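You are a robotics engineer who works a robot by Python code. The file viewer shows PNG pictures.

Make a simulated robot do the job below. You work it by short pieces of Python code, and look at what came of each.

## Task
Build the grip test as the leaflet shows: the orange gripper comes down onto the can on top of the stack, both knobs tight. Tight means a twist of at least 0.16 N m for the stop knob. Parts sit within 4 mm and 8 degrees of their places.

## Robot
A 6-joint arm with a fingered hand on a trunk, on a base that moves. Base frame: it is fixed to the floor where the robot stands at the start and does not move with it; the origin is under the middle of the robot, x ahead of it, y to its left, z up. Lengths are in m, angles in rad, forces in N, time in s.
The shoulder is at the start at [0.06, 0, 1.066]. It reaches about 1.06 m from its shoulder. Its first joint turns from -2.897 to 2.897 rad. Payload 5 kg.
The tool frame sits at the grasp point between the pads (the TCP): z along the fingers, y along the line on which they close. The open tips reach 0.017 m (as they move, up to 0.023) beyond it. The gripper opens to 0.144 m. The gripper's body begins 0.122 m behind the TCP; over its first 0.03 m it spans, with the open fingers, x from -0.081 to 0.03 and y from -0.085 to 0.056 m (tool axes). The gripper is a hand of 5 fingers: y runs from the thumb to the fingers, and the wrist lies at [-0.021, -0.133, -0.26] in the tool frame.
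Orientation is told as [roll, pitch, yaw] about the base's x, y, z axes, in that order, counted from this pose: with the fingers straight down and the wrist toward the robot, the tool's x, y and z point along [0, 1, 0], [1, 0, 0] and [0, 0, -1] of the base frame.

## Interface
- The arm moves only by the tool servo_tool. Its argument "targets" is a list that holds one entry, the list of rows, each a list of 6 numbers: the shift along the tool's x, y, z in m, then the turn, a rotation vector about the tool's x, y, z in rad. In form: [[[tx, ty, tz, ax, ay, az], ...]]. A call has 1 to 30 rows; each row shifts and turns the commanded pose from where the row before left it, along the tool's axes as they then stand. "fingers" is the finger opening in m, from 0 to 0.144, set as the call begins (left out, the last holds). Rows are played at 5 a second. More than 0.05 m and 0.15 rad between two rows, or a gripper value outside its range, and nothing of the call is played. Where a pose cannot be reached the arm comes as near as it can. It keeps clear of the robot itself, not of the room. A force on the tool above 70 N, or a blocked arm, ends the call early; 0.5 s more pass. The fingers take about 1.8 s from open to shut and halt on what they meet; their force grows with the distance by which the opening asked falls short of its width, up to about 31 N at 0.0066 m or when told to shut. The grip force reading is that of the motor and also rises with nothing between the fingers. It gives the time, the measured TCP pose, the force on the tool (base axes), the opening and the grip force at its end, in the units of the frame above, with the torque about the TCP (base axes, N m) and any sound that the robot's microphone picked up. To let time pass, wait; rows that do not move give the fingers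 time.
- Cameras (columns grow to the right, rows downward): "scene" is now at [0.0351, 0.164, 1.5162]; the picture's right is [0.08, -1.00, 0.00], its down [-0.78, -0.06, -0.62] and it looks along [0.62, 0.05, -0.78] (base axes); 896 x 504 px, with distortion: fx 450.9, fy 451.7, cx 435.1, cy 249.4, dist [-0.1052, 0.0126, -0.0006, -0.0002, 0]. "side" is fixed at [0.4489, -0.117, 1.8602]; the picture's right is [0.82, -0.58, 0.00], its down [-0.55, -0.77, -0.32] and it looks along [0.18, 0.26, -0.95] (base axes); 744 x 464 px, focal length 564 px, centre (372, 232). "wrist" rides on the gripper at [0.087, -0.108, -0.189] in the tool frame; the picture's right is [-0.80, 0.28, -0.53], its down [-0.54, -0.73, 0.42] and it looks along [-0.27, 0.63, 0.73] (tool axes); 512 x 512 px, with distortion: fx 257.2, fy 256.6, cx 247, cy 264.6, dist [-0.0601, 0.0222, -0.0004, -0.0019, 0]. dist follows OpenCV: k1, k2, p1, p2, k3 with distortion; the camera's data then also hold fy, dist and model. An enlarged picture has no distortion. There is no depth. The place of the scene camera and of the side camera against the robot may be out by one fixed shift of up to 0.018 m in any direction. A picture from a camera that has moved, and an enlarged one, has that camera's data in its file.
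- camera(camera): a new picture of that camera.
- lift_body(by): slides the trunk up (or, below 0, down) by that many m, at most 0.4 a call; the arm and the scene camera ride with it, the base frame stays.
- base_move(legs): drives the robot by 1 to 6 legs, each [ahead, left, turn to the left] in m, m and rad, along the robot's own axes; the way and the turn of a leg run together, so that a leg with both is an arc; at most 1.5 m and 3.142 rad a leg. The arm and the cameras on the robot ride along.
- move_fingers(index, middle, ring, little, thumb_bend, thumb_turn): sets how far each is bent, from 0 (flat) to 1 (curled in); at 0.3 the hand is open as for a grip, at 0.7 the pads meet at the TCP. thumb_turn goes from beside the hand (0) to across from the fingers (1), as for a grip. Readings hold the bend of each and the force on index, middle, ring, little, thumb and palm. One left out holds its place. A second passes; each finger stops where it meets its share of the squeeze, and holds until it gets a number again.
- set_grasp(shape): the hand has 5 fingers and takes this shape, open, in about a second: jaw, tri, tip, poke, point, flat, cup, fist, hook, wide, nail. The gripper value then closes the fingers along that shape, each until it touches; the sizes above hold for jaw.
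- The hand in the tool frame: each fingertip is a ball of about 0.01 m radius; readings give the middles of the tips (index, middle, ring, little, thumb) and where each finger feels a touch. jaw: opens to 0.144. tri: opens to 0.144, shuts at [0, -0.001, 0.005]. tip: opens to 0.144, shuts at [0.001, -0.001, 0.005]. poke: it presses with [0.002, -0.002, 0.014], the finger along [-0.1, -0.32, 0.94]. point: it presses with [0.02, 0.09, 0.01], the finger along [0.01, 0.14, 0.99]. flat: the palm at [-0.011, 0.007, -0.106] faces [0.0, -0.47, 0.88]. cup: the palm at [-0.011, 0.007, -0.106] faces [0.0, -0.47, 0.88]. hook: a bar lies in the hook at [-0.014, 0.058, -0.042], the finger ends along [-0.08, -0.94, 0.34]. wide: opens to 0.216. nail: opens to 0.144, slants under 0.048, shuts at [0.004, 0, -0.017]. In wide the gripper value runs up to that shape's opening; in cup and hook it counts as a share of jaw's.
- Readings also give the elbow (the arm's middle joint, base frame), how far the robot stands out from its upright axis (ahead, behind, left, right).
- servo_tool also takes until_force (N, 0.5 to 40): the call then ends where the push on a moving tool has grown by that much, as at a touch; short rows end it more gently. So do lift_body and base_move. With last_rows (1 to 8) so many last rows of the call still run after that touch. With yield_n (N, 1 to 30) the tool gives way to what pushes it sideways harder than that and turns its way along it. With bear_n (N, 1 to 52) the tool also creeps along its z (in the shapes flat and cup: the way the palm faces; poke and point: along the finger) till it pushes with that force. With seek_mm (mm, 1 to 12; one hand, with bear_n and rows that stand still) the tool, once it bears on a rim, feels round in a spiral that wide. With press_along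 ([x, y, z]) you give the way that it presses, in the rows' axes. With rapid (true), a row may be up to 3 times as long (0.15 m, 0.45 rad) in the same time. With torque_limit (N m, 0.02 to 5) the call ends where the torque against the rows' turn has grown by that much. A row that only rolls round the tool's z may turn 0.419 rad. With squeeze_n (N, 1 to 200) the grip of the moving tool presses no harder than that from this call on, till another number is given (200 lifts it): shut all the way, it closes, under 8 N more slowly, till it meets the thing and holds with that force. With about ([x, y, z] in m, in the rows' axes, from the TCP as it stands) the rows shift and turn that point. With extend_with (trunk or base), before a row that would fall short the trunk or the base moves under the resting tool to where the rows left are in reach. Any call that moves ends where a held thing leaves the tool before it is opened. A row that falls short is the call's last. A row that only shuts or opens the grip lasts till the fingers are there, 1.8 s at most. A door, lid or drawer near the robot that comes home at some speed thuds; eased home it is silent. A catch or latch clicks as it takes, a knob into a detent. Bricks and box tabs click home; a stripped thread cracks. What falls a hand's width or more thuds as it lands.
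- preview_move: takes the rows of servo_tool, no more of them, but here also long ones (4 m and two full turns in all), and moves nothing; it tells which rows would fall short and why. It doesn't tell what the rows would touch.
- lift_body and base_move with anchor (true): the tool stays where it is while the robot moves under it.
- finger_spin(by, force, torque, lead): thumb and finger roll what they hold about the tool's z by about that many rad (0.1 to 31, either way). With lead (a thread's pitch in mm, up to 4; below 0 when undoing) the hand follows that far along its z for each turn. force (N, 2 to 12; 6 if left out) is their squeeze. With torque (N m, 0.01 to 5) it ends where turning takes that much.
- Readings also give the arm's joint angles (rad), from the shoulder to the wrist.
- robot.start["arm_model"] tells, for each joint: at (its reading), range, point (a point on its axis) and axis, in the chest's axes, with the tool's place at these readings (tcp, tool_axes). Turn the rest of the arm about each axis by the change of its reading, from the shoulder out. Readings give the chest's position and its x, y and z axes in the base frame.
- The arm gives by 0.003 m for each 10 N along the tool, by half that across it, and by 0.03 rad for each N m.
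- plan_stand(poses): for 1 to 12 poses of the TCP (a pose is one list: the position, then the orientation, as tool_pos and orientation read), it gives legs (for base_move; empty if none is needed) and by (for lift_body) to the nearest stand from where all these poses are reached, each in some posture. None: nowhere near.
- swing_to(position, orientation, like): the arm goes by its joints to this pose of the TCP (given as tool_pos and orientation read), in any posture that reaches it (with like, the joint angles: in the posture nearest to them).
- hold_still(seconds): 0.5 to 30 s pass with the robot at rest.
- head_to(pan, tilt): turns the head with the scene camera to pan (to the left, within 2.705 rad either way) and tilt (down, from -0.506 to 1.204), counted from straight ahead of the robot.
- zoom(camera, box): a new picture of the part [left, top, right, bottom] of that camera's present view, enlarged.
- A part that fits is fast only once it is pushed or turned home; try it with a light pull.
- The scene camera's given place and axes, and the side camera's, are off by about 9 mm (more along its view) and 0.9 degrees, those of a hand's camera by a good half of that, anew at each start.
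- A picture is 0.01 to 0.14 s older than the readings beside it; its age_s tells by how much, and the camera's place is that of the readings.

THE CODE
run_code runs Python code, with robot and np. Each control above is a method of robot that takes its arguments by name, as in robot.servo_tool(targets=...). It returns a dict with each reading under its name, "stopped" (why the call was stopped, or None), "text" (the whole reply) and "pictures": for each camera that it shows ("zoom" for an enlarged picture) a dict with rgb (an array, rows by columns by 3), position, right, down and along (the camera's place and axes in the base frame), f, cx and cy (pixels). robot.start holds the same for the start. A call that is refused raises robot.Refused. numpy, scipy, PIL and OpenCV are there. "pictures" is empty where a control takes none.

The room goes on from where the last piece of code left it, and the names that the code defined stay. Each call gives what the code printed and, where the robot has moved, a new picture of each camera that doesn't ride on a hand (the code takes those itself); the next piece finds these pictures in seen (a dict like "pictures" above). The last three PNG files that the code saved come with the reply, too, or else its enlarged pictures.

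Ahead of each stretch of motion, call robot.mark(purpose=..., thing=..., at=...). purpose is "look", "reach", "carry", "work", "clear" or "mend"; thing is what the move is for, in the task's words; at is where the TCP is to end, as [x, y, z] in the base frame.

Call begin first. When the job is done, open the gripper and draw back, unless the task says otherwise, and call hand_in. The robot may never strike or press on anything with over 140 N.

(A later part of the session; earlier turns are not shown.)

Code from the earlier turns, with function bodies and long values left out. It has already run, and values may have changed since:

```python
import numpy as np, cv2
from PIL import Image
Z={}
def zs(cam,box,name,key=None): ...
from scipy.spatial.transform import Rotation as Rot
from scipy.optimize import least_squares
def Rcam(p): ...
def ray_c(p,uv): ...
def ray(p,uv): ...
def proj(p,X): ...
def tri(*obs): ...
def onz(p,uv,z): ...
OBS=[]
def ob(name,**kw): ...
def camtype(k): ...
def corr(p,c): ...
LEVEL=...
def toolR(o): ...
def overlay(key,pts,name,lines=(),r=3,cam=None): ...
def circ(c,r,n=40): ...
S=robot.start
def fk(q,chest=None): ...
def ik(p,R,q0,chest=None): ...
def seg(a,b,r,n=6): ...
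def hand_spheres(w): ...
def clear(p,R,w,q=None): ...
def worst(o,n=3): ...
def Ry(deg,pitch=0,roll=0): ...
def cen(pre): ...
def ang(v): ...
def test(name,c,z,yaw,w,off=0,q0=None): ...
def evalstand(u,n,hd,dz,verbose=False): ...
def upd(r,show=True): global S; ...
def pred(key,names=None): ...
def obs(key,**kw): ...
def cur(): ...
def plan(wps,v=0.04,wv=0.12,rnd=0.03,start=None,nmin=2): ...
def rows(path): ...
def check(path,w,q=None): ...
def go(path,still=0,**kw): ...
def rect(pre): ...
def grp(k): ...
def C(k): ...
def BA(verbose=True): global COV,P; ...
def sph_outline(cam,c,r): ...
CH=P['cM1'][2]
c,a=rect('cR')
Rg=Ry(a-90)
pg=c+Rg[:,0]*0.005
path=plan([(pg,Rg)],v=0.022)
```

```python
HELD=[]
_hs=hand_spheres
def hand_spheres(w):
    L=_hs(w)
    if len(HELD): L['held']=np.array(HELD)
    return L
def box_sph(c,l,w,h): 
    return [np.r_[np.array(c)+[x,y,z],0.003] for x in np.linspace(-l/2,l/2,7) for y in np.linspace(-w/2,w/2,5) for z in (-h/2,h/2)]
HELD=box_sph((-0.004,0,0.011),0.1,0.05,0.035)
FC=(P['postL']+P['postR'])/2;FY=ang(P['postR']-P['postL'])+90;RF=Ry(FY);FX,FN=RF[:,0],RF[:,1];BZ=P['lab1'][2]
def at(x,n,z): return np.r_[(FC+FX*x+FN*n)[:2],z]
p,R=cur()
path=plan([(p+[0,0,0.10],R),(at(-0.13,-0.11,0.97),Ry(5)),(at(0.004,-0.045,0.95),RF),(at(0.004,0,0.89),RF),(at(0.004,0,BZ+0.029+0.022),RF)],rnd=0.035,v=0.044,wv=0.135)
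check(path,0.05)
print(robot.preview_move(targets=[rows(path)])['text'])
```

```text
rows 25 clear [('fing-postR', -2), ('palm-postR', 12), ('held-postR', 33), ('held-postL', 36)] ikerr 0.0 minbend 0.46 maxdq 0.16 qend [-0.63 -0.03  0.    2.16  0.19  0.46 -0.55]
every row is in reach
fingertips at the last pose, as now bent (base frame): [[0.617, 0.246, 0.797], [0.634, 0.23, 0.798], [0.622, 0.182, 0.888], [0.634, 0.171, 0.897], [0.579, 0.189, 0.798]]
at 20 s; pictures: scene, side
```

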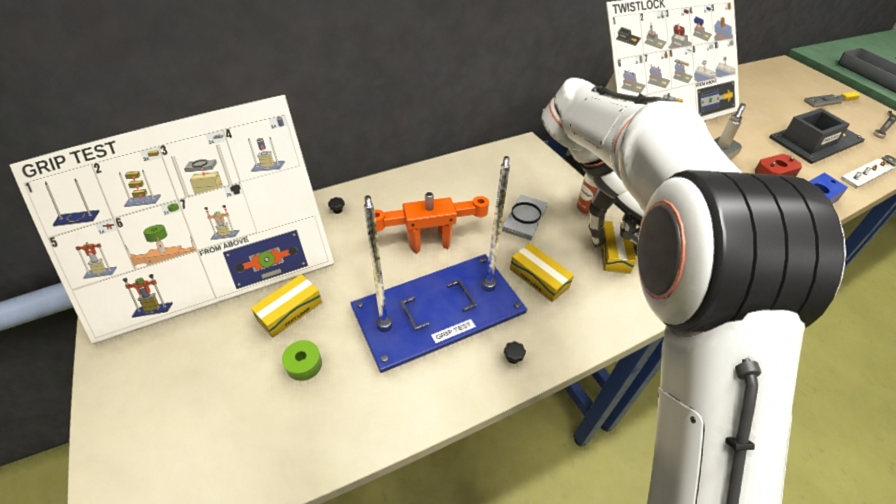

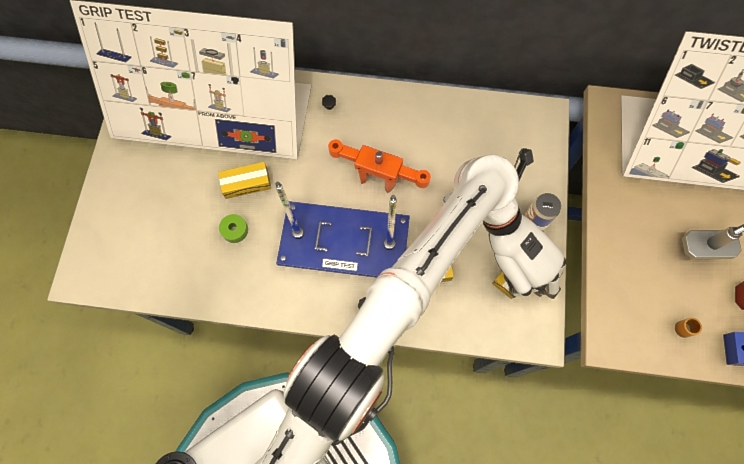

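```python
def _hs(w):
    h=w/2+0.011
    L={'cam':[np.array([0.091,-0.117,-0.199,0.02])]+seg((0.091,-0.117,-0.199),(0,-0.085,-0.195),0.012),
       'wrist':[np.array([-0.021,-0.133,-0.26,0.062]),np.array([-0.021,-0.1,-0.215,0.05]),np.array([-0.021,-0.08,-0.19,0.042])],
       'palm':sum([seg((x,-0.05,-0.16),(x,0.03,-0.115),0.025) for x in (0.007,-0.025,-0.056)],[]),
       'thumb':seg((0,-0.05,-0.13),(0,-max(0.05,h),-0.065),0.022)+seg((0,-max(0.05,h),-0.065),(0,-h,0.006),0.012)}
    F=[]
    for x0,x1,zt in ((0.02,0.012,0.007),(-0.008,-0.012,0.007)):
        m=((x0+x1)/2,max(0.055,h+0.012),zt-0.06)
        F+=seg((x0,0.04,-0.11),m,0.013,4)+seg(m,(x1,h,zt),0.012,5)
    for x0,x1,dz in ((-0.036,-0.036,0),(-0.069,-0.051,-0.008)):
        m=((x0*2+x1)/3,0.03,-0.055+dz);m2=((x0+2*x1)/3,-0.005,-0.055+dz)
        F+=seg((x0,0.04,-0.11+dz),m,0.013,4)+seg(m,m2,0.012,3)+seg(m2,(x1,-0.01,-0.085+dz),0.012,3)
    L['fing']=F
    return {k:np.array(v) for k,v in L.items()}
p,R=cur()
path=plan([(p+[0,0,0.09],R),(at(-0.15,-0.11,0.99),Ry(0)),(at(0.012,-0.075,0.98),RF),(at(0.008,0,0.91),RF),(at(0.005,0,BZ+0.029+0.022),RF)],rnd=0.035,v=0.044,wv=0.135)
check(path,0.05)
print([worst(clear(a,b,0.05),1)[0] for a,b in path])
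```

```text
rows 26 clear [('palm-postR', 13), ('fing-postR', 22), ('held-postL', 31), ('held-postR', 37)] ikerr 0.0 minbend 0.46 maxdq 0.16 qend [-0.64 -0.03  0.    2.16  0.18  0.46 -0.55]
[('wrist-postR', 83), ('wrist-postR', 85), ('wrist-postR', 92), ('wrist-postR', 106), ('wrist-postR', 100), ('wrist-postR', 93), ('wrist-postR', 94), ('wrist-postR', 98), ('cam-postR', 92), ('cam-postR', 93), ('held-postR', 90), ('held-postR', 77), ('held-postR', 73), ('held-postR', 68), ('held-postR', 53), ('fing-postR', 44), ('fing-postR', 28), ('fing-postR', 30), ('fing-postR', 37), ('fing-postR', 48), ('fing-postR', 39), ('fing-postR', 22), ('palm-postR', 22), ('palm-postR', 15), ('palm-postR', 14), ('palm-postR', 13), ('palm-postR', 13)]
at 20 s; pictures: none, as the robot has not moved
```

```python
robot.mark(purpose='carry',thing='first carton',at=at(0.004,0,BZ+0.029).tolist())
go(path);print(S['fingertips'],S.get('touch'))
Z['w6']=robot.camera(camera='wrist')['pictures']['wrist'];pred('w6')
Image.fromarray(Z['w6']['rgb']).save('a.png')
zs('wrist',[110,220,310,420],'b.png','w6_a');pred('w6_a')
zs('scene',[350,240,530,370],'c.png','sc6_a');pred('sc6_a')
```

```text
{'t': 24.4, 'stopped': 'stopped in row 19: the held thing left the tool; the commanded pose is now the measured one', 'tool_pos': [0.5895, 0.1011, 0.9873], 'orientation': [-0.005, -0.007, 0.442], 'ft_force': [0.6, 0.2, -0.1], 'ft_torque': [-0.01, 0.03, -0.01], 'width': 0.0447, 'gripper_force': 0.1, 'finger forces': [0.1, 0.0, 0.0, 0.1, 0.0, 0.1], 'joint angles': [-0.541, -0.389, 0.0, 2.018, -0.356, 1.007, -0.136], 'chest position': [0.1466, -0.1377, 0.8878]}
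pos err mm [ -11.7 -110.6  185.6] rot err deg [  0.01  -0.5  -22.13]
[[0.0115, 0.033, 0.0062], [-0.0122, 0.0332, 0.0047], [-0.0354, -0.0097, -0.0782], [-0.0528, -0.0125, -0.0882], [0.0002, -0.0342, 0.0048]] None
w6 {'bFL': (63, 256), 'bFR': (202, 286), 'bNL': (36, 327), 'bNR': (200, 344), 'cL1': (26, 190), 'cL2': (28, 216), 'cM1': (254, 336), 'cM2': (269, 390), 'cM3': (247, 400), 'cM4': (232, 341), 'cR1': (305, 315), 'cR2': (319, 328), 'cR3': (307, 364), 'cR4': (290, 349), 'can': (325, 282), 'dotL': (165, 221), 'dotR': (199, 240), 'eyeL': (139, 190), 'eyeR': (233, 242), 'fFL': (103, 279), 'fFR': (170, 292), 'fNL': (94, 315), 'fNR': (167, 325), 'knobF': (124, 154), 'knobN': (166, 391), 'lab1': (105, 329), 'lab2': (152, 335), 'lab3': (151, 344), 'lab4': (103, 340), 'leafBR': (75, 202), 'leafTR': (124, 6), 'pin': (196, 207), 'pl1': (264, 253), 'pl2': (278, 273), 'pl3': (250, 291), 'pl4': (235, 269), 'postL': (80, 164), 'postR': (282, 239), 'tabFR': (301, 214), 'tabNR': (338, 423), 'shL': (79, 176), 'shR': (275, 244), 'cN3': (237, 353), 'cN1': (245, 299), 'cN2': (259, 348), 'cN4': (225, 301)}
w6_a {'bFR': (239, 167), 'bNR': (232, 313), 'cM1': (368, 292), 'cM2': (407, 429), 'cM3': (350, 456), 'cM4': (313, 305), 'cR1': (495, 238), 'cR3': (502, 362), 'cR4': (459, 325), 'dotL': (145, 4), 'dotR': (231, 50), 'eyeR': (316, 56), 'fFR': (159, 182), 'fNR': (149, 264), 'knobN': (147, 435), 'lab2': (113, 289), 'lab3': (109, 314), 'pl1': (394, 84), 'pl2': (427, 133), 'pl3': (359, 178), 'pl4': (322, 125), 'postR': (438, 48), 'shR': (420, 62), 'cN3': (325, 334), 'cN1': (346, 198), 'cN2': (380, 321), 'cN4': (295, 203)}
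sc6_a {'bFL': (139, 247), 'bFR': (616, 75), 'bNL': (233, 458), 'bNR': (746, 250), 'cM4': (851, 169), 'fFL': (298, 237), 'fFR': (525, 154), 'fNL': (354, 343), 'fNR': (590, 251), 'knobN': (740, 426), 'lab1': (416, 366), 'lab2': (568, 306), 'lab3': (587, 335), 'lab4': (433, 398), 'leafBR': (33, 100), 'cN1': (798, 14), 'cN4': (726, 64)}
at 24 s; pictures: scene, side, a.png, b.png, c.png
```

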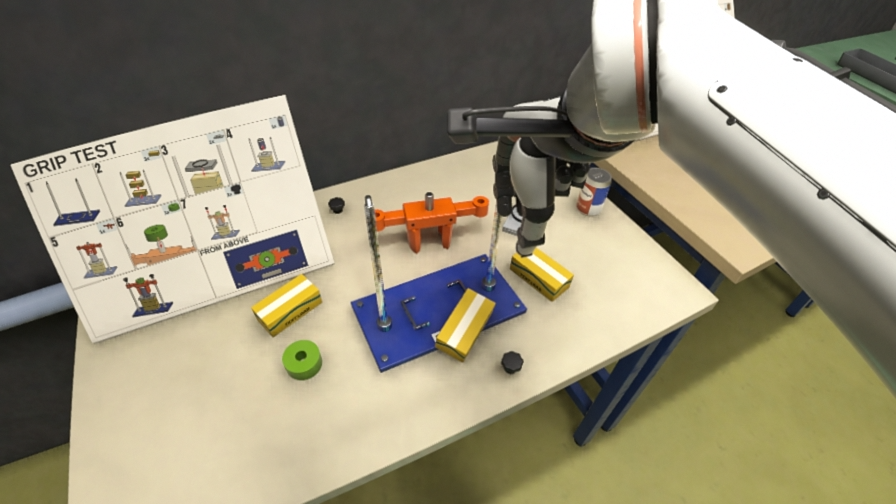

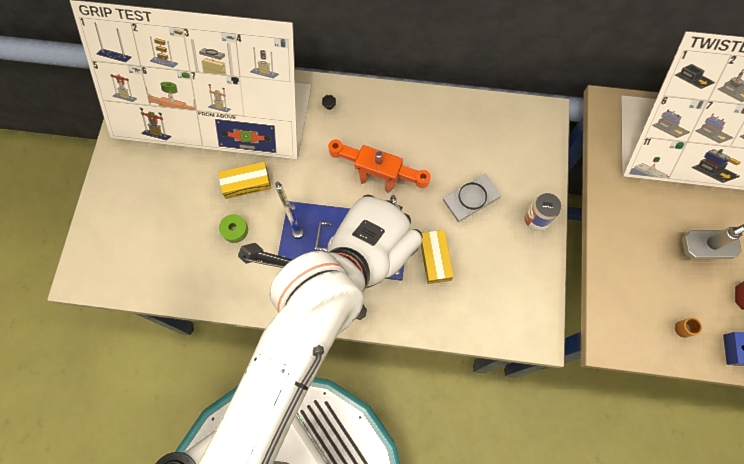

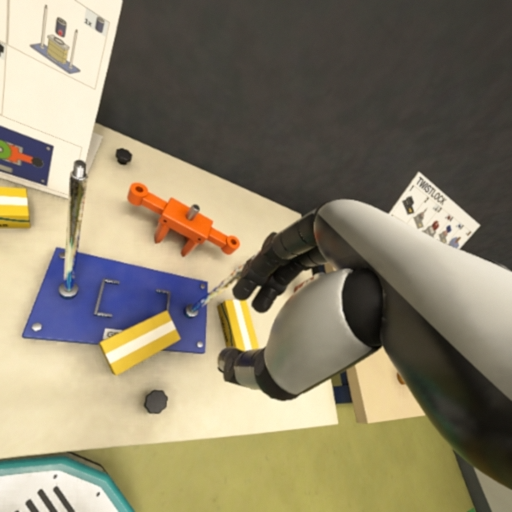

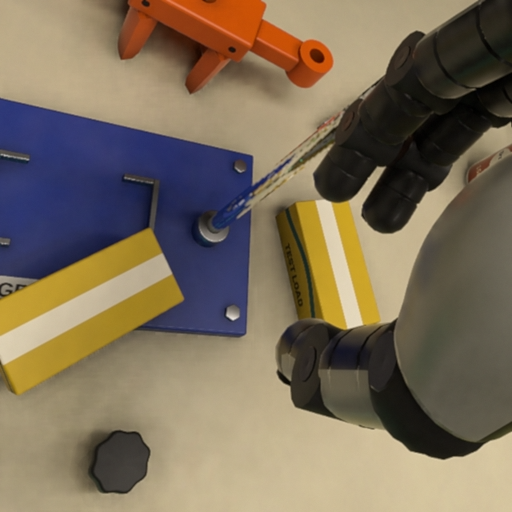

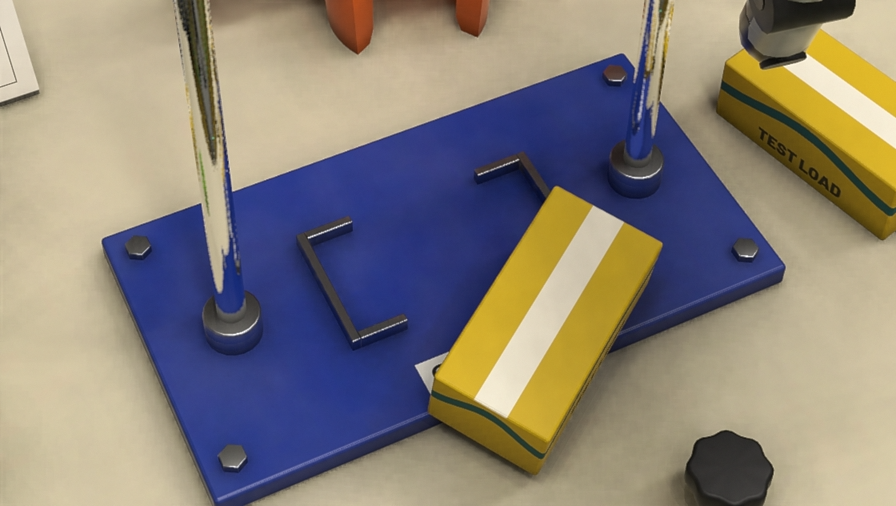

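```python
print(S['text'])
k1,k2='sc6_a','w6_a'
co=[((556,185),(151,228)),((662,243),(184,299)),((544,452),(15,394)),((434,377),None)]
X=[]
for a_,b_ in co[:3]:
    x,e=tri((C(k1),a_),(C(k2),b_));print(x,e);X.append(x)
print(tri((C(k1),(730,466)),(C(k2),(119,461))))
zs('wrist',[70,280,210,420],'a.png','w6_b')
zs('scene',[415,275,545,385],'b.png','sc6_b')
```

```text
t: 24.4
tool_pos: [0.5895, 0.1011, 0.9873]
orientation: [-0.005, -0.007, 0.442]
ft_force: [0.6, 0.2, -0.1]
ft_torque: [-0.01, 0.03, -0.01]
width: 0.0447
gripper_force: 0.1
shape: tri
bend: [0.57, 0.57, 0.95, 0.96, 0.58, 1.0]
finger forces: [0.1, 0.0, 0.0, 0.1, 0.0, 0.1]
fingertips: [[0.0115, 0.033, 0.0062], [-0.0122, 0.0332, 0.0047], [-0.0354, -0.0097, -0.0782], [-0.0528, -0.0125, -0.0882], [0.0002, -0.0342, 0.0048]]
joint angles: [-0.541, -0.389, 0.0, 2.018, -0.356, 1.007, -0.136]
elbow: [0.1245, -0.1852, 1.2311]
joints allow a turn about the tool's z of: [2.094, -1.92]
trunk travel left (down, up): [-0.298, 0.292]
robot x, y, heading: [0.1473, -0.1391, -0.001]
stands out: [0.531, 0.319, 0.319, 0.319]
chest position: [0.1466, -0.1377, 0.8878]
chest axes: [[1.0, 0.0002, -0.0002], [-0.0002, 1.0, -0.0007], [0.0002, 0.0007, 1.0]]
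head pan, tilt: [0.382, 0.798]
heard: thud
stopped in row 19: the held thing left the tool; the commanded pose is now the measured one
[0.6227 0.1658 0.7957] [0.4, 0.4]
[0.6168 0.1183 0.7876] [0.3, 0.3]
[0.5204 0.1338 0.768 ] [0.2, 0.2]
(array([0.5432, 0.068 , 0.7638]), [0.6, 0.6])
at 24 s; pictures: a.png, b.png
```

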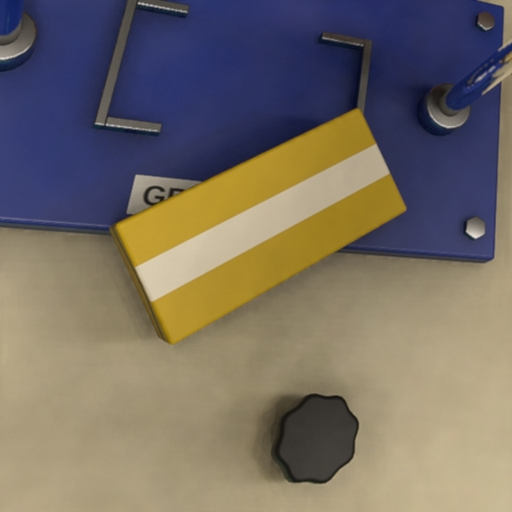

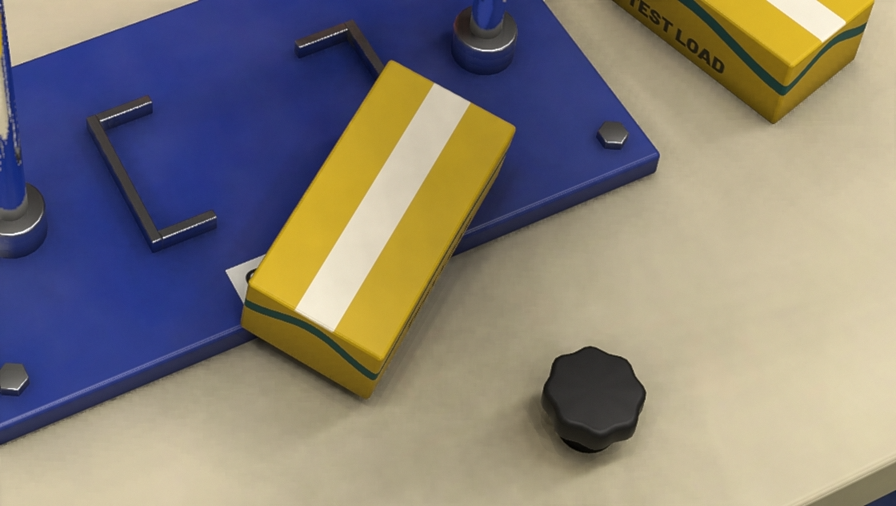

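```python
def fit_rigid(model,obsl,c0,R0,level=False,pri=None):
    """model: dict name->local xyz ; obsl: list (name,key,uv)"""
    cams={k:C(k) for _,k,_ in obsl}
    def f(x):
        R=Rot.from_rotvec(x[3:]).as_matrix()@R0
        r=[]
        for n,k,uv in obsl:
            X=x[:3]+R@np.array(model[n]);cam=cams[k]
            r+=list((proj(cam,X)[0]-uv)/cam['f']*((X-cam['position'])@cam['along'])/0.0005)
        if level: r+=list(R[:2,2]/0.002)
        if pri is not None: r+=list(pri(x[:3],R))
        return r
    s=least_squares(f,np.r_[c0,0,0,0]);R=Rot.from_rotvec(s.x[3:]).as_matrix()@R0
    print('fit rms mm',round(np.sqrt(np.mean(s.fun**2))*0.5,2))
    return s.x[:3],R
CM={'a':(0.05,-0.025,0),'b':(0.05,0.025,0),'c':(-0.05,0.025,0),'d':(-0.05,-0.025,0)}
CM.update({k.upper():(v[0],v[1],0.035) for k,v in list(CM.items())})
# tool-like frame at the top centre: x along the length, y closing, z down
o=[('c','sc6_b',(391,60)),('d','sc6_b',(516,126)),('a','sc6_b',(383,364)),('b','sc6_b',(248,282)),('A','sc6_b',(367,400)),('B','sc6_b',(241,325)),
   ('c','w6_b',(359,108)),('d','w6_b',(407,209)),('a','w6_b',(172,345)),('b','w6_b',(114,225))]
cD,RD=fit_rigid(CM,o,[0.57,0.15,0.78],Ry(82))
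print(cD,RD,ang(RD[:,1]),[cD+RD@CM[k] for k in 'ABCD'])
P['knobN2']=tri((C('sc6_b'),(594,388)),(C('w6_b'),(318,438)))[0];print(P['knobN2'])
HELD=[]
pg=cD+RD@[0.002,0,0.012]
for w in (0.05,0.07):
    T=np.array([[0.012,w/2+0.009,0.006],[-0.012,w/2+0.009,0.006],[0,-w/2-0.009,0.005]])@RD.T+pg
    print(w,np.c_[(T-FC)@FX,(T-FC)@FN,T[:,2]-0.012])
print(BZ,[((P[k]-FC)@FX,(P[k]-FC)@FN) for k in ('fNL','fNR','bNL','lab4')])
p,R=cur()
path=plan([(pg-RD[:,2]*0.15+[-0.01,-0.01,0],RD),(pg-RD[:,2]*0.06,RD),(pg,RD)],v=0.035)
check(path,0.07);print([worst(clear(a,b,0.07),1)[0] for a,b in path])
```

```text
fit rms mm 0.46
[0.5716 0.1493 0.7855] [[-0.985   0.1278  0.1161]
 [ 0.1434  0.9801  0.1375]
 [-0.0962  0.1521 -0.9837]] 82.56847874472223 [array([0.5232, 0.1368, 0.7425]), array([0.5296, 0.1858, 0.7501]), array([0.6281, 0.1714, 0.7597]), array([0.6217, 0.1224, 0.7521])]
[0.5435 0.0676 0.7639]
0.05 [[ 0.0156 -0.0431  0.7596]
 [-0.0042 -0.0297  0.762 ]
 [-0.033  -0.0915  0.7514]]
0.07 [[ 0.0212 -0.035   0.7612]
 [ 0.0015 -0.0216  0.7635]
 [-0.0387 -0.0996  0.7499]]
0.7506561565784897 [(np.float64(0.054341591190512656), np.float64(-0.02933145356245868)), (np.float64(-0.05463598842187158), np.float64(-0.029685731230283372)), (np.float64(0.11687963632158284), np.float64(-0.055602062431099046)), (np.float64(0.03487944840834587), np.float64(-0.06279444670918938))]
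rows 16 clear [('fing-postR', 26), ('palm-postR', 28), ('fing-postL', 53), ('palm-postL', 77)] ikerr 0.0 minbend 0.85 maxdq 0.21 qend [-0.34 -0.06  0.    2.32  0.91  0.85 -2.18]
[('fing-postR', 26), ('fing-postR', 26), ('fing-postR', 27), ('fing-postR', 31), ('fing-postR', 37), ('fing-postR', 46), ('fing-postR', 47), ('fing-postR', 45), ('fing-postR', 46), ('fing-postR', 48), ('fing-postR', 51), ('fing-postR', 46), ('fing-postR', 39), ('fing-postR', 33), ('palm-postR', 31), ('palm-postR', 29), ('palm-postR', 28)]
at 24 s; pictures: none, as the robot has not moved
```

```python
robot.mark(purpose='mend',thing='fallen carton',at=pg.tolist())
path=plan([(pg-RD[:,2]*0.15+[-0.01,-0.01,0],RD),(pg-RD[:,2]*0.06,RD),(pg,RD)],v=0.035)
go(path,fingers=0.07)
zs('wrist',[120,220,320,420],'a.png','w7_a')
CE=[('a','b'),('b','c'),('c','d'),('d','a')];CE+=[(a.upper(),b.upper()) for a,b in CE]+[(k,k.upper()) for k in 'abcd']
def boxlines(c,R,M=CM): return [[c+R@M[a],c+R@M[b]] for a,b in CE]
overlay('w7_a',[],'a.png',boxlines(cD,RD))
zs('scene',[415,275,545,385],'b.png','sc7_b')
```

```text
{'t': 28.1, 'stopped': None, 'tool_pos': [0.5732, 0.1512, 0.7727], 'orientation': [-0.1, -0.15, 1.437], 'ft_force': [0.1, 0.0, 0.1], 'ft_torque': [0.01, -0.05, -0.03], 'width': 0.0658, 'gripper_force': 0.0, 'finger forces': [0.0, 0.1, 0.0, 0.0, 0.0, 0.1], 'joint angles': [-0.339, -0.058, 0.0, 2.327, 0.918, 0.84, -2.187], 'chest position': [0.1468, -0.1375, 0.8878]}
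pos err mm [ 2.1 -0.  -0.8] rot err deg [-0.17 -0.12 -0.26]
at 28 s; pictures: scene, side, a.png, b.png
```

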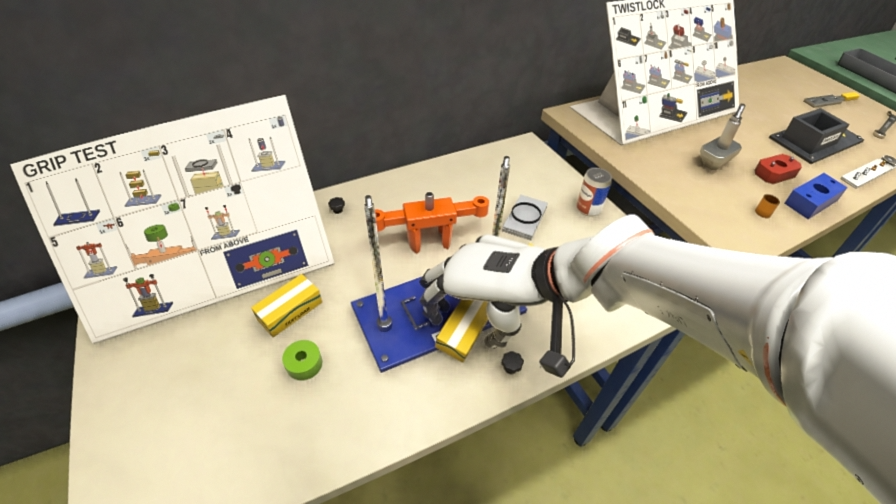

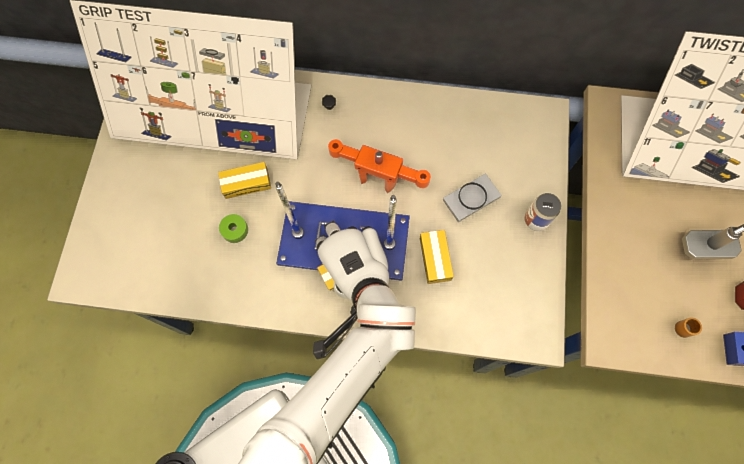

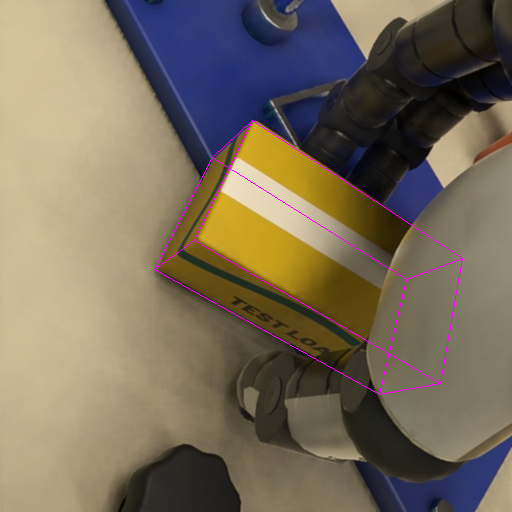

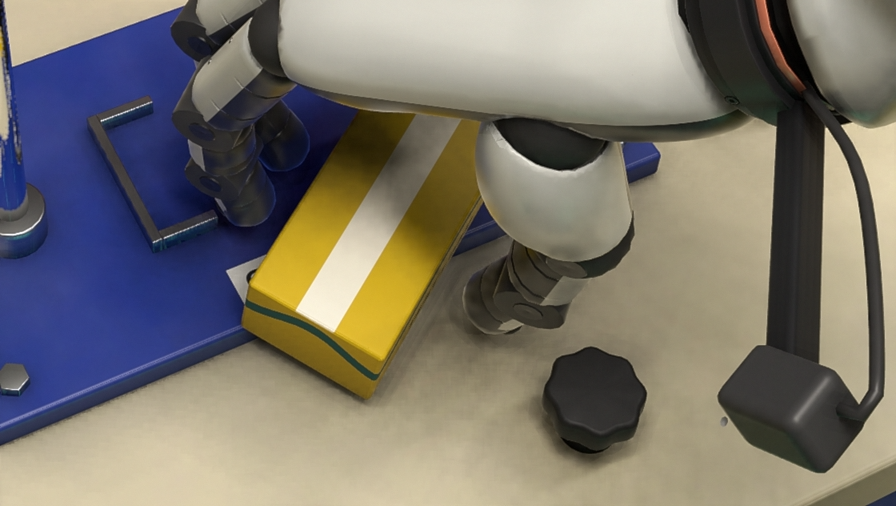

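```python
upd(robot.servo_tool(targets=[[[0]*6]],fingers=0.040,squeeze_n=22));print(S['fingertips'],S.get('touch'),S.get('mean force'))
zs('wrist',[120,220,320,420],'a.png','w8_a')
p,R=cur()
go(plan([(p+[0,0,0.02],R)],v=0.015),still=3);print(S['fingertips'],S.get('touch'),S.get('mean force'))
zs('wrist',[120,220,320,420],'b.png','w9_a')
upd(robot.hold_still(seconds=0.6));print(S['fingertips'],S.get('touch'),S.get('mean force'))
zs('wrist',[120,220,320,420],'c.png','w10_a');
```

```text
{'t': 29.4, 'stopped': None, 'tool_pos': [0.5731, 0.1513, 0.7725], 'orientation': [-0.1, -0.152, 1.437], 'ft_force': [0.5, 0.7, -0.2], 'ft_torque': [-0.01, -0.02, 0.04], 'width': 0.0446, 'gripper_force': 22.3, 'finger forces': [11.0, 9.1, 0.1, 0.0, 20.1, 0.0], 'joint angles': [-0.339, -0.058, 0.0, 2.327, 0.922, 0.84, -2.189], 'chest position': [0.1468, -0.1375, 0.8878]}
[[0.0118, 0.0325, 0.0059], [-0.0132, 0.0331, 0.0056], [-0.036, -0.0098, -0.0846], [-0.0512, -0.0104, -0.0948], [-0.0005, -0.0326, 0.0054]] [[0.0118, 0.0262, 0.0061], [-0.0132, 0.0255, 0.0044], None, None, [0.0005, -0.0242, 0.004]] [0.17, -0.08, 0.1]
{'t': 30.9, 'stopped': None, 'tool_pos': [0.5717, 0.1513, 0.7917], 'orientation': [-0.102, -0.152, 1.437], 'ft_force': [0.3, 0.1, -1.0], 'ft_torque': [0.0, -0.03, 0.0], 'width': 0.0442, 'gripper_force': 19.8, 'finger forces': [9.3, 8.3, 0.0, 0.0, 17.8, 0.1], 'joint angles': [-0.34, -0.094, 0.0, 2.307, 0.857, 0.867, -2.121], 'chest position': [0.1468, -0.1375, 0.8878]}
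pos err mm [-1.4  0.  -0.8] rot err deg [-0.02 -0.11 -0.02]
[[0.0121, 0.032, 0.0049], [-0.0132, 0.0331, 0.0056], [-0.0362, -0.006, -0.0927], [-0.052, -0.0079, -0.0997], [-0.0004, -0.0335, 0.0038]] [[0.0116, 0.0243, 0.0049], [-0.013, 0.026, 0.0055], None, None, [-0.0008, -0.025, 0.0034]] [-0.18, -0.09, -1.28]
{'t': 31.5, 'stopped': None, 'tool_pos': [0.5717, 0.1513, 0.7917], 'orientation': [-0.1, -0.152, 1.437], 'ft_force': [0.2, -0.4, -1.1], 'ft_torque': [-0.01, -0.01, 0.0], 'width': 0.0442, 'gripper_force': 20.2, 'finger forces': [9.5, 9.2, 0.0, 0.1, 18.8, 0.0], 'joint angles': [-0.34, -0.094, 0.0, 2.307, 0.857, 0.867, -2.121], 'chest position': [0.1468, -0.1375, 0.8878]}
[[0.0121, 0.032, 0.0049], [-0.0125, 0.0336, 0.0047], [-0.0362, -0.006, -0.0927], [-0.052, -0.0079, -0.0997], [-0.0004, -0.0335, 0.0038]] [[0.0116, 0.025, 0.0055], [-0.0118, 0.0241, 0.0047], None, None, [0.0002, -0.0244, 0.003]] [0.29, 0.07, -1.66]
at 32 s; pictures: scene, side, a.png, b.png, c.png
```

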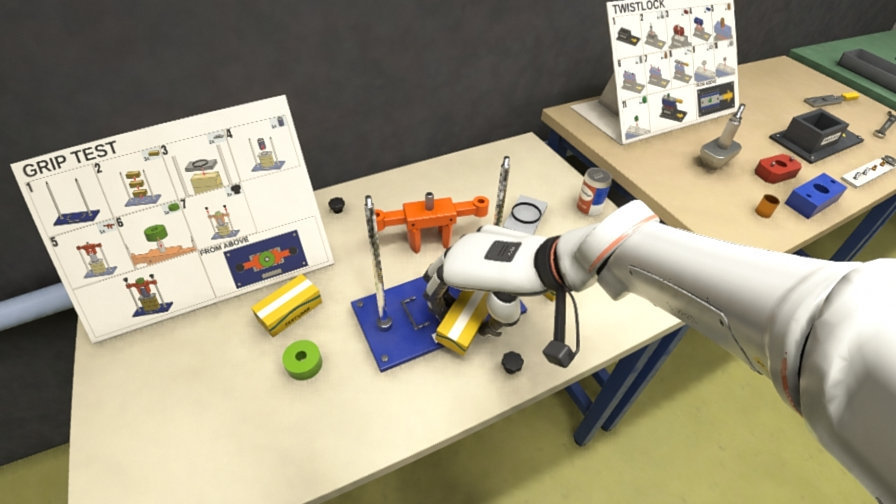

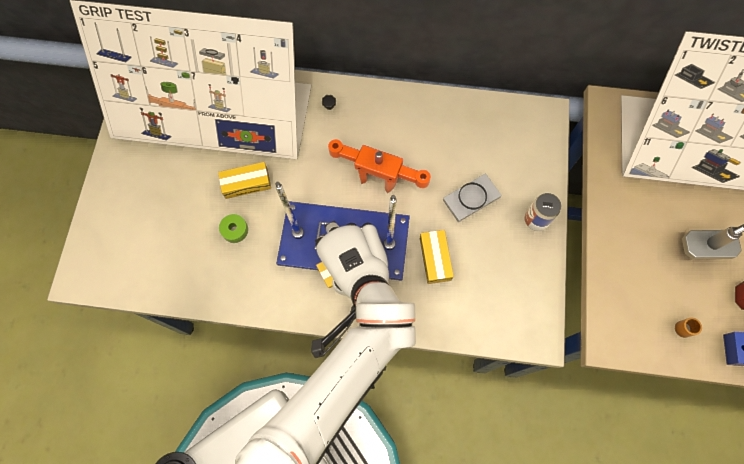

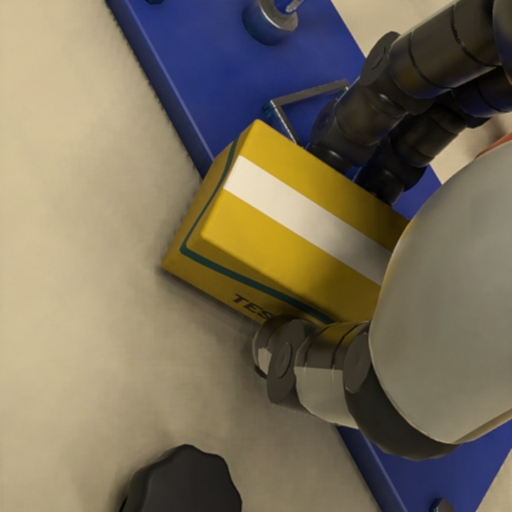

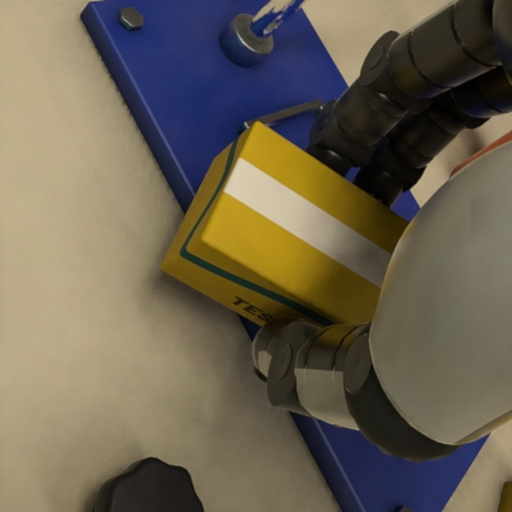

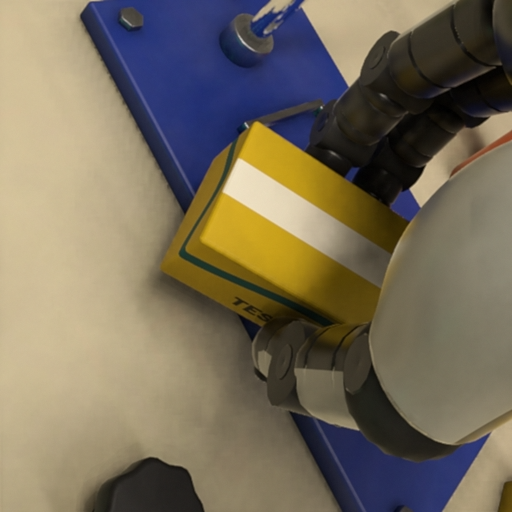

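```python
def fit2(model,pts,edges,c0,R0,pri=None,sig=0.0005):
    cams={k:C(k) for k in {o[1] for o in pts}|{o[1] for o in edges}}
    def f(x):
        R=Rot.from_rotvec(x[3:]).as_matrix()@R0;r=[]
        for n,k,uv in pts:
            X=x[:3]+R@np.array(model[n]);cam=cams[k]
            r+=list((proj(cam,X)[0]-uv)/cam['f']*((X-cam['position'])@cam['along'])/sig)
        for (n1,n2),k,uv in edges:
            A_=x[:3]+R@np.array(model[n1]);B_=x[:3]+R@np.array(model[n2]);o,d=ray(cams[k],uv)
            n=np.cross(B_-A_,d);r.append((A_-o)@n/np.linalg.norm(n)/sig)
        if pri is not None: r+=list(pri(x[:3],R))
        return np.array(r)
    s=least_squares(f,np.r_[c0,0,0,0]);R=Rot.from_rotvec(s.x[3:]).as_matrix()@R0
    sd=np.sqrt(np.diag(np.linalg.inv(s.jac.T@s.jac)))
    print('fit rms',round(np.sqrt(np.mean(s.fun**2)),2),'sd mm',(sd[:3]*1000).round(1),'deg',np.degrees(sd[3:]).round(1))
    return s.x[:3],R
def inhand(c,R):
    p,Rt=cur();t=Rt.T@(c-p);Rr=Rt.T@R
    print('in hand mm',(t*1000).round(1),'deg',np.degrees(Rot.from_matrix(Rr).as_rotvec()).round(2));return t,Rr
zs('scene',[415,275,545,385],'b.png','sc10_b')
p,R=cur()
def pri_hand(c,Rc):
    p,R=cur();return np.r_[(R.T@(c-p)+R.T@Rc[:,2]*0.0175)[1]/0.001,Rot.from_matrix(R.T@Rc).as_rotvec()/0.03]
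c,Rc=fit2(CM,[('b','w10_a',(256,120)),('a','w10_a',(201,240)),('A','w10_a',(160,267))],[(('b','c'),'w10_a',(408,219)),(('A','D'),'w10_a',(258,324))],p-R[:,2]*0.012,R,pri_hand)
IH=inhand(c,Rc)
overlay('w10_a',[],'a.png',boxlines(c,Rc));overlay('sc10_b',[],'b.png',boxlines(c,Rc))
def tool_for(c,Rc,IH): 
    R=Rc@IH[1].T;return c-R@IH[0],R
HELD=box_sph(IH[0]+[0,0,0.0175],0.1,0.05,0.035)
pt,Rt=tool_for(at(0,0,BZ+0.035+0.016),RF,IH)
Rm=Rot.from_rotvec(0.6*Rot.from_matrix(Rt@R.T).as_rotvec()).as_matrix()@R
path=plan([(p+[0,0,0.018]+FX*0.008,Rm),(pt+[0,0,0.008]-FN*0.02+FX*0.004,Rt),(pt,Rt)],v=0.02,wv=0.08,rnd=0.02)
check(path,0.05);print([worst(clear(a,b,0.05),1)[0] for a,b in path])
print([round(float((np.array(HELD)[:,:3]@b.T+a)[:,2].min()),3) for a,b in path])
```

```text
fit rms 0.51 sd mm [0.6 0.9 1.1] deg [0.8 0.8 0.7]
in hand mm [ -2.2   0.7 -13.8] deg [ 0.1   0.42 -0.27]
rows 12 clear [('palm-postR', 11), ('fing-postR', 13), ('held-postL', 33), ('held-postR', 35)] ikerr 0.0 minbend 0.42 maxdq 0.24 qend [-0.64 -0.01  0.    2.17  0.2   0.42 -0.55]
[('palm-postR', 28), ('palm-postR', 27), ('palm-postR', 26), ('fing-postR', 24), ('fing-postR', 22), ('fing-postR', 20), ('fing-postR', 18), ('fing-postR', 15), ('fing-postR', 13), ('palm-postR', 14), ('palm-postR', 13), ('palm-postR', 12), ('palm-postR', 11)]
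[0.762, 0.764, 0.767, 0.771, 0.776, 0.78, 0.784, 0.782, 0.779, 0.776, 0.771, 0.768, 0.766]
at 32 s; pictures: a.png, b.png
```

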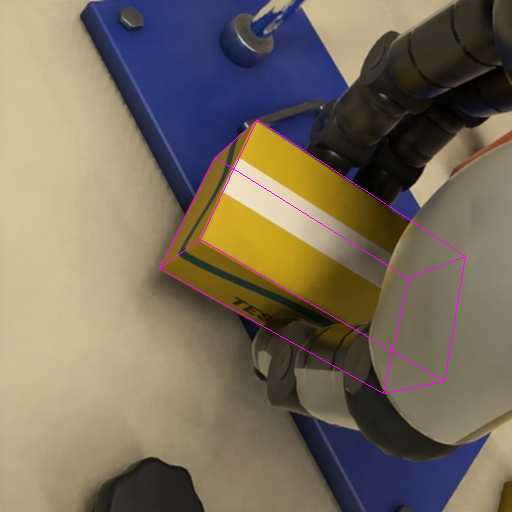

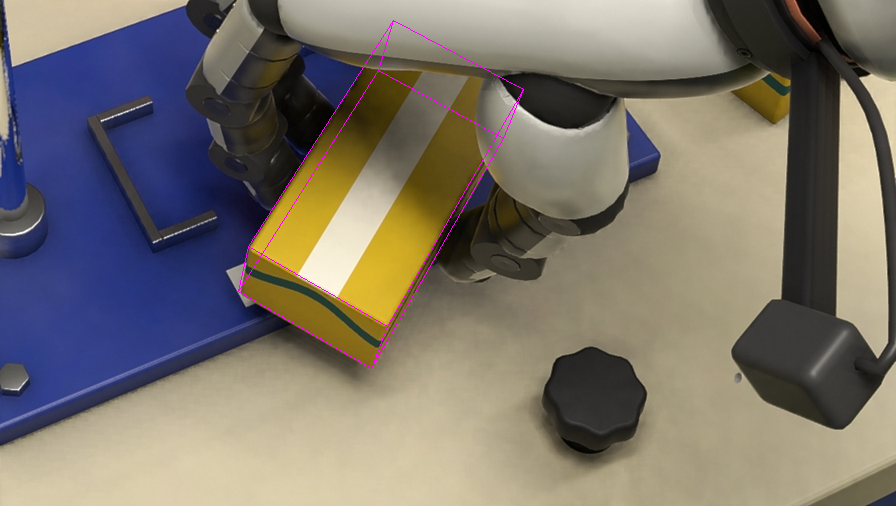

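```python
robot.mark(purpose='carry',thing='first carton',at=(pt-[0,0,0.016]).tolist())
go(path);print(S['fingertips'],S.get('touch'))
zs('wrist',[90,210,310,430],'a.png','w11_a');pred('w11_a')
zs('scene',[375,250,515,355],'b.png','sc11_a');pred('sc11_a')
p,R=cur();c,Rc=p+R@IH[0],R@IH[1]
print('fixture coords',(c-FC)@FX,(c-FC)@FN,c[2]-0.035-BZ,ang(Rc[:,1])-FY)
print([proj(C('w11_a'),c+Rc@CM[k])[0].round() for k in 'abA'],{k:proj(C('sc11_a'),c+Rc@CM[k])[0].round() for k in 'abcdABD'})
```

```text
{'t': 34.3, 'stopped': None, 'tool_pos': [0.6046, 0.2098, 0.7889], 'orientation': [-0.009, -0.005, 0.831], 'ft_force': [-0.3, 0.2, -2.2], 'ft_torque': [-0.02, 0.02, -0.01], 'width': 0.0442, 'gripper_force': 20.4, 'finger forces': [9.4, 9.0, 0.1, 0.0, 18.4, 0.0], 'joint angles': [-0.632, -0.017, 0.0, 2.173, 0.218, 0.417, -0.572], 'chest position': [0.1469, -0.1372, 0.8878]}
pos err mm [1.7 0.6 1. ] rot err deg [ 0.07 -0.19  0.42]
[[0.0121, 0.032, 0.0049], [-0.0125, 0.0336, 0.0047], [-0.0362, -0.006, -0.0927], [-0.052, -0.0079, -0.0997], [-0.0004, -0.0335, 0.0038]] [[0.0112, 0.0245, 0.0053], [-0.0119, 0.0245, 0.0052], None, None, [0.0006, -0.0253, 0.0043]]
w11_a {'bFL': (159, 49), 'dotL': (487, 45), 'fFL': (253, 164), 'fFR': (437, 282), 'fNL': (191, 281), 'fNR': (409, 402), 'lab1': (209, 349), 'lab2': (354, 426), 'lab3': (342, 468), 'lab4': (188, 392)}
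sc11_a {'bFL': (41, 259), 'bFR': (633, 45), 'bNR': (795, 262), 'fFL': (238, 247), 'fFR': (520, 144), 'fNL': (308, 378), 'fNR': (600, 263), 'knobN': (787, 482), 'lab1': (385, 407), 'lab2': (573, 332), 'lab3': (597, 368), 'lab4': (406, 446), 'cN4': (770, 32)}
fixture coords -0.000839747984812909 0.0015350401929544071 0.017046164657107843 0.42211422205085114
[array([257., 242.]), array([308., 133.]), array([220., 268.])] {'a': array([313., 275.]), 'b': array([249., 164.]), 'c': array([519.,  65.]), 'd': array([591., 168.]), 'A': array([315., 340.]), 'B': array([254., 229.]), 'D': array([584., 233.])}
at 34 s; pictures: scene, side, a.png, b.png
```

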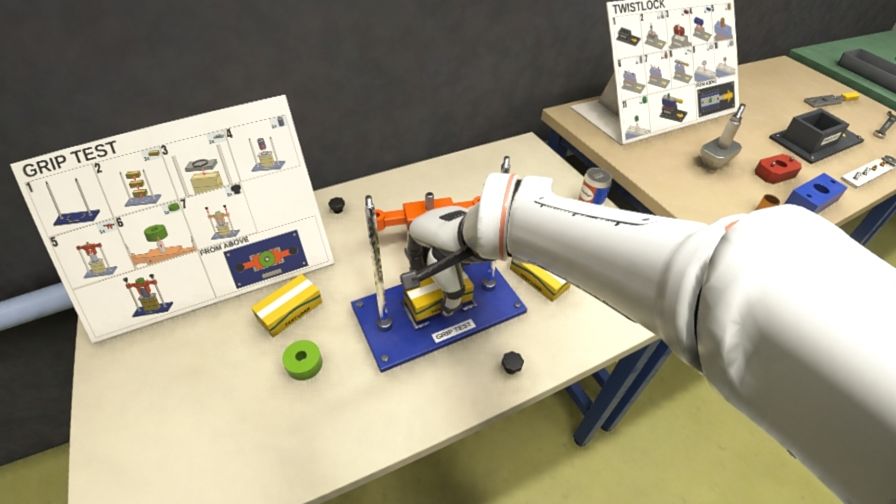

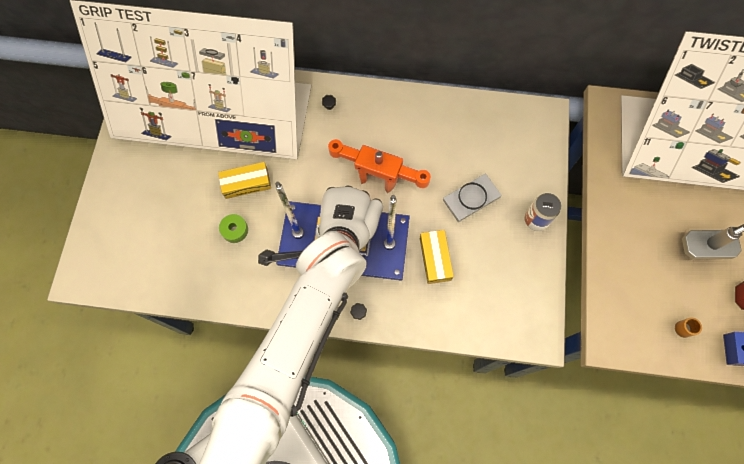

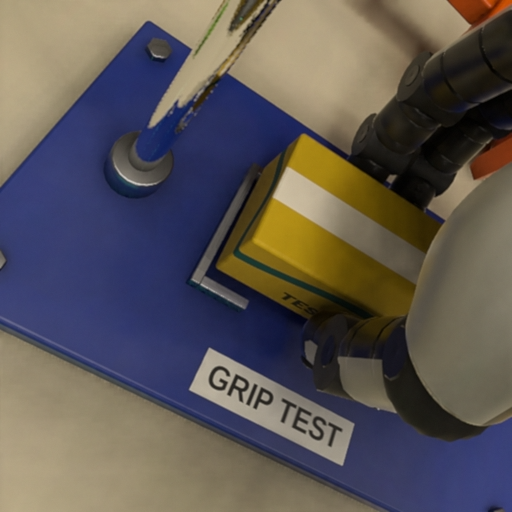

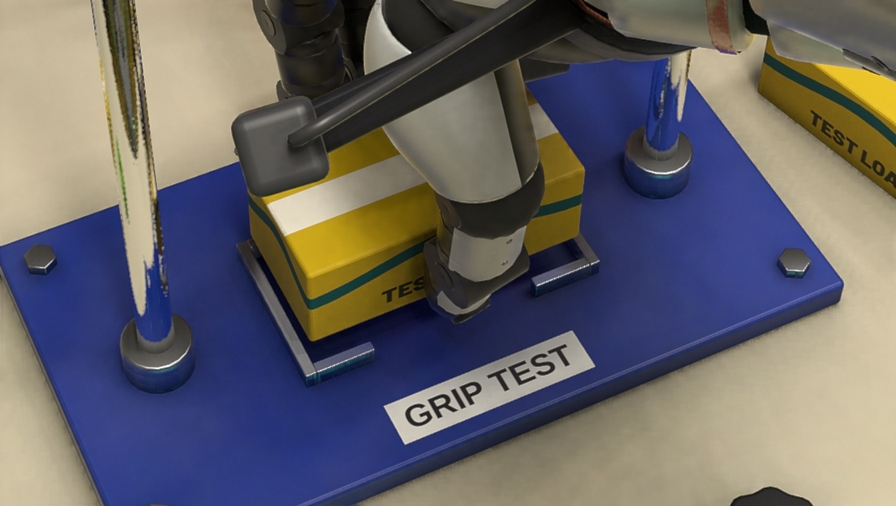

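```python
obs('w11_a',bFL=(159,48),fFL=(252,164),fNL=(190,281),lab1=(209,348),lab2=(354,423),lab3=(342,465),lab4=(189,390))
obs('sc11_a',bFL=(39,258),bNR=(794,261),fFL=(237,246),fNL=(307,378),fNR=(599,262),lab1=(384,406),lab2=(572,331),lab3=(596,366),lab4=(405,445))
BA(['postL','postR','lab1'])
def setF():
    global FC,FY,RF,FX,FN,BZ
    FC=(P['postL']+P['postR'])/2;FY=ang(P['postR']-P['postL'])+90;RF=Ry(FY);FX,FN=RF[:,0],RF[:,1];BZ=np.mean([P['lab%d'%i][2] for i in (1,2,3,4)])
    print('FC',FC,FY,BZ)
setF()
def fx(c): return np.array([(c-FC)@FX,(c-FC)@FN,c[2]-BZ])*1000
print([fx(P[k]).round(1) for k in('fFL','fFR','fNL','fNR')])
c,Rc=fit2(CM,[('b','w11_a',(303,133)),('a','w11_a',(251,240)),('A','w11_a',(216,266)),('a','sc11_a',(307,276)),('A','sc11_a',(311,342)),('d','sc11_a',(585,168)),('D','sc11_a',(580,234))],[(('b','c'),'w11_a',(441,223))],c,Rc)
IH=inhand(c,Rc);print(fx(c),ang(Rc[:,1])-FY,np.degrees(Rot.from_matrix(RF.T@Rc).as_rotvec()))
```

```text
cost 83.97215041007728 n 240
{'scene': array([ 0.007 , -0.0003,  0.0008, -0.0059,  0.0041, -0.0034]), 'side': array([ 0.003 , -0.0026,  0.0021, -0.    , -0.0052,  0.0003]), 'wrist': array([-0.001 , -0.0009, -0.004 ,  0.0126, -0.    , -0.0011])}
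wrist sd [0.0023 0.0018 0.003  0.002  0.0017 0.002 ]
big [('cR4', 'sd_right', np.float64(2.8)), ('cM4', 'w0_right', np.float64(2.9)), ('cM3', 'sc1_right', np.float64(2.5)), ('cR4', 'sc4_cM', np.float64(3.2))]
postL [0.535  0.2728 1.0129] [0.001  0.0009 0.0041]
postR [0.6745 0.1448 1.0128] [0.0008 0.0007 0.0041]
lab1 [0.5477 0.1978 0.7501] [0.0008 0.0008 0.0042]
FC [0.6047 0.2088 1.0128] 47.46891676769757 0.7501088092874995
[array([54.4, 29.5,  6.1]), array([-54.8,  29.2,   6. ]), array([ 54.3, -29.6,   6.1]), array([-54.7, -29.6,   6.1])]
fit rms 0.61 sd mm [0.9 0.5 1.4] deg [0.6 0.6 0.4]
in hand mm [ -0.5   1.4 -11.7] deg [ 0.95 -0.05 -0.28]
[ 0.4081  1.9486 50.5486] 0.4171475308224757 [ 0.6599 -0.569  -0.4204]
at 34 s; pictures: none, as the robot has not moved
```

```python
pt,Rt=tool_for(at(0,0,BZ+0.035),RF,IH)
path=plan([(pt+[0,0,0.010],Rt),(pt-[0,0,0.005],Rt)],v=0.004,rnd=0.002)
go(path,until_force=4);print('dz to expected',(S['tool_pos'][2]-pt[2])*1000)
zs('wrist',[90,210,310,430],'a.png','w12_a')
zs('scene',[375,250,515,355],'b.png','sc12_a')
print({k:proj(C('sc12_a'),at(0,0,BZ+0.035)+RF@CM[k])[0].round() for k in 'abcdABD'})
```

```text
{'t': 36.0, 'stopped': "stopped in row 6: the force on the tool changed by as much as was asked; the commanded pose now lies on the row's line, as far along as the tool got", 'tool_pos': [0.6027, 0.2094, 0.7768], 'orientation': [0.002, -0.017, 0.821], 'ft_force': [0.1, 0.1, 0.5], 'ft_torque': [-0.03, 0.03, -0.05], 'width': 0.0456, 'gripper_force': 21.8, 'finger forces': [10.6, 10.1, 0.0, 0.0, 20.6, 0.0], 'joint angles': [-0.625, -0.01, 0.0, 2.204, 0.311, 0.367, -0.63], 'chest position': [0.1468, -0.1373, 0.8878]}
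pos err mm [-0.9  1.1  8.5] rot err deg [ 0.06  0.02 -0.15]
dz to expected 3.458720438260565
{'a': array([312., 311.]), 'b': array([251., 199.]), 'c': array([517., 102.]), 'd': array([587., 205.]), 'A': array([314., 373.]), 'B': array([255., 263.]), 'D': array([580., 268.])}
at 36 s; pictures: scene, side, a.png, b.png
```

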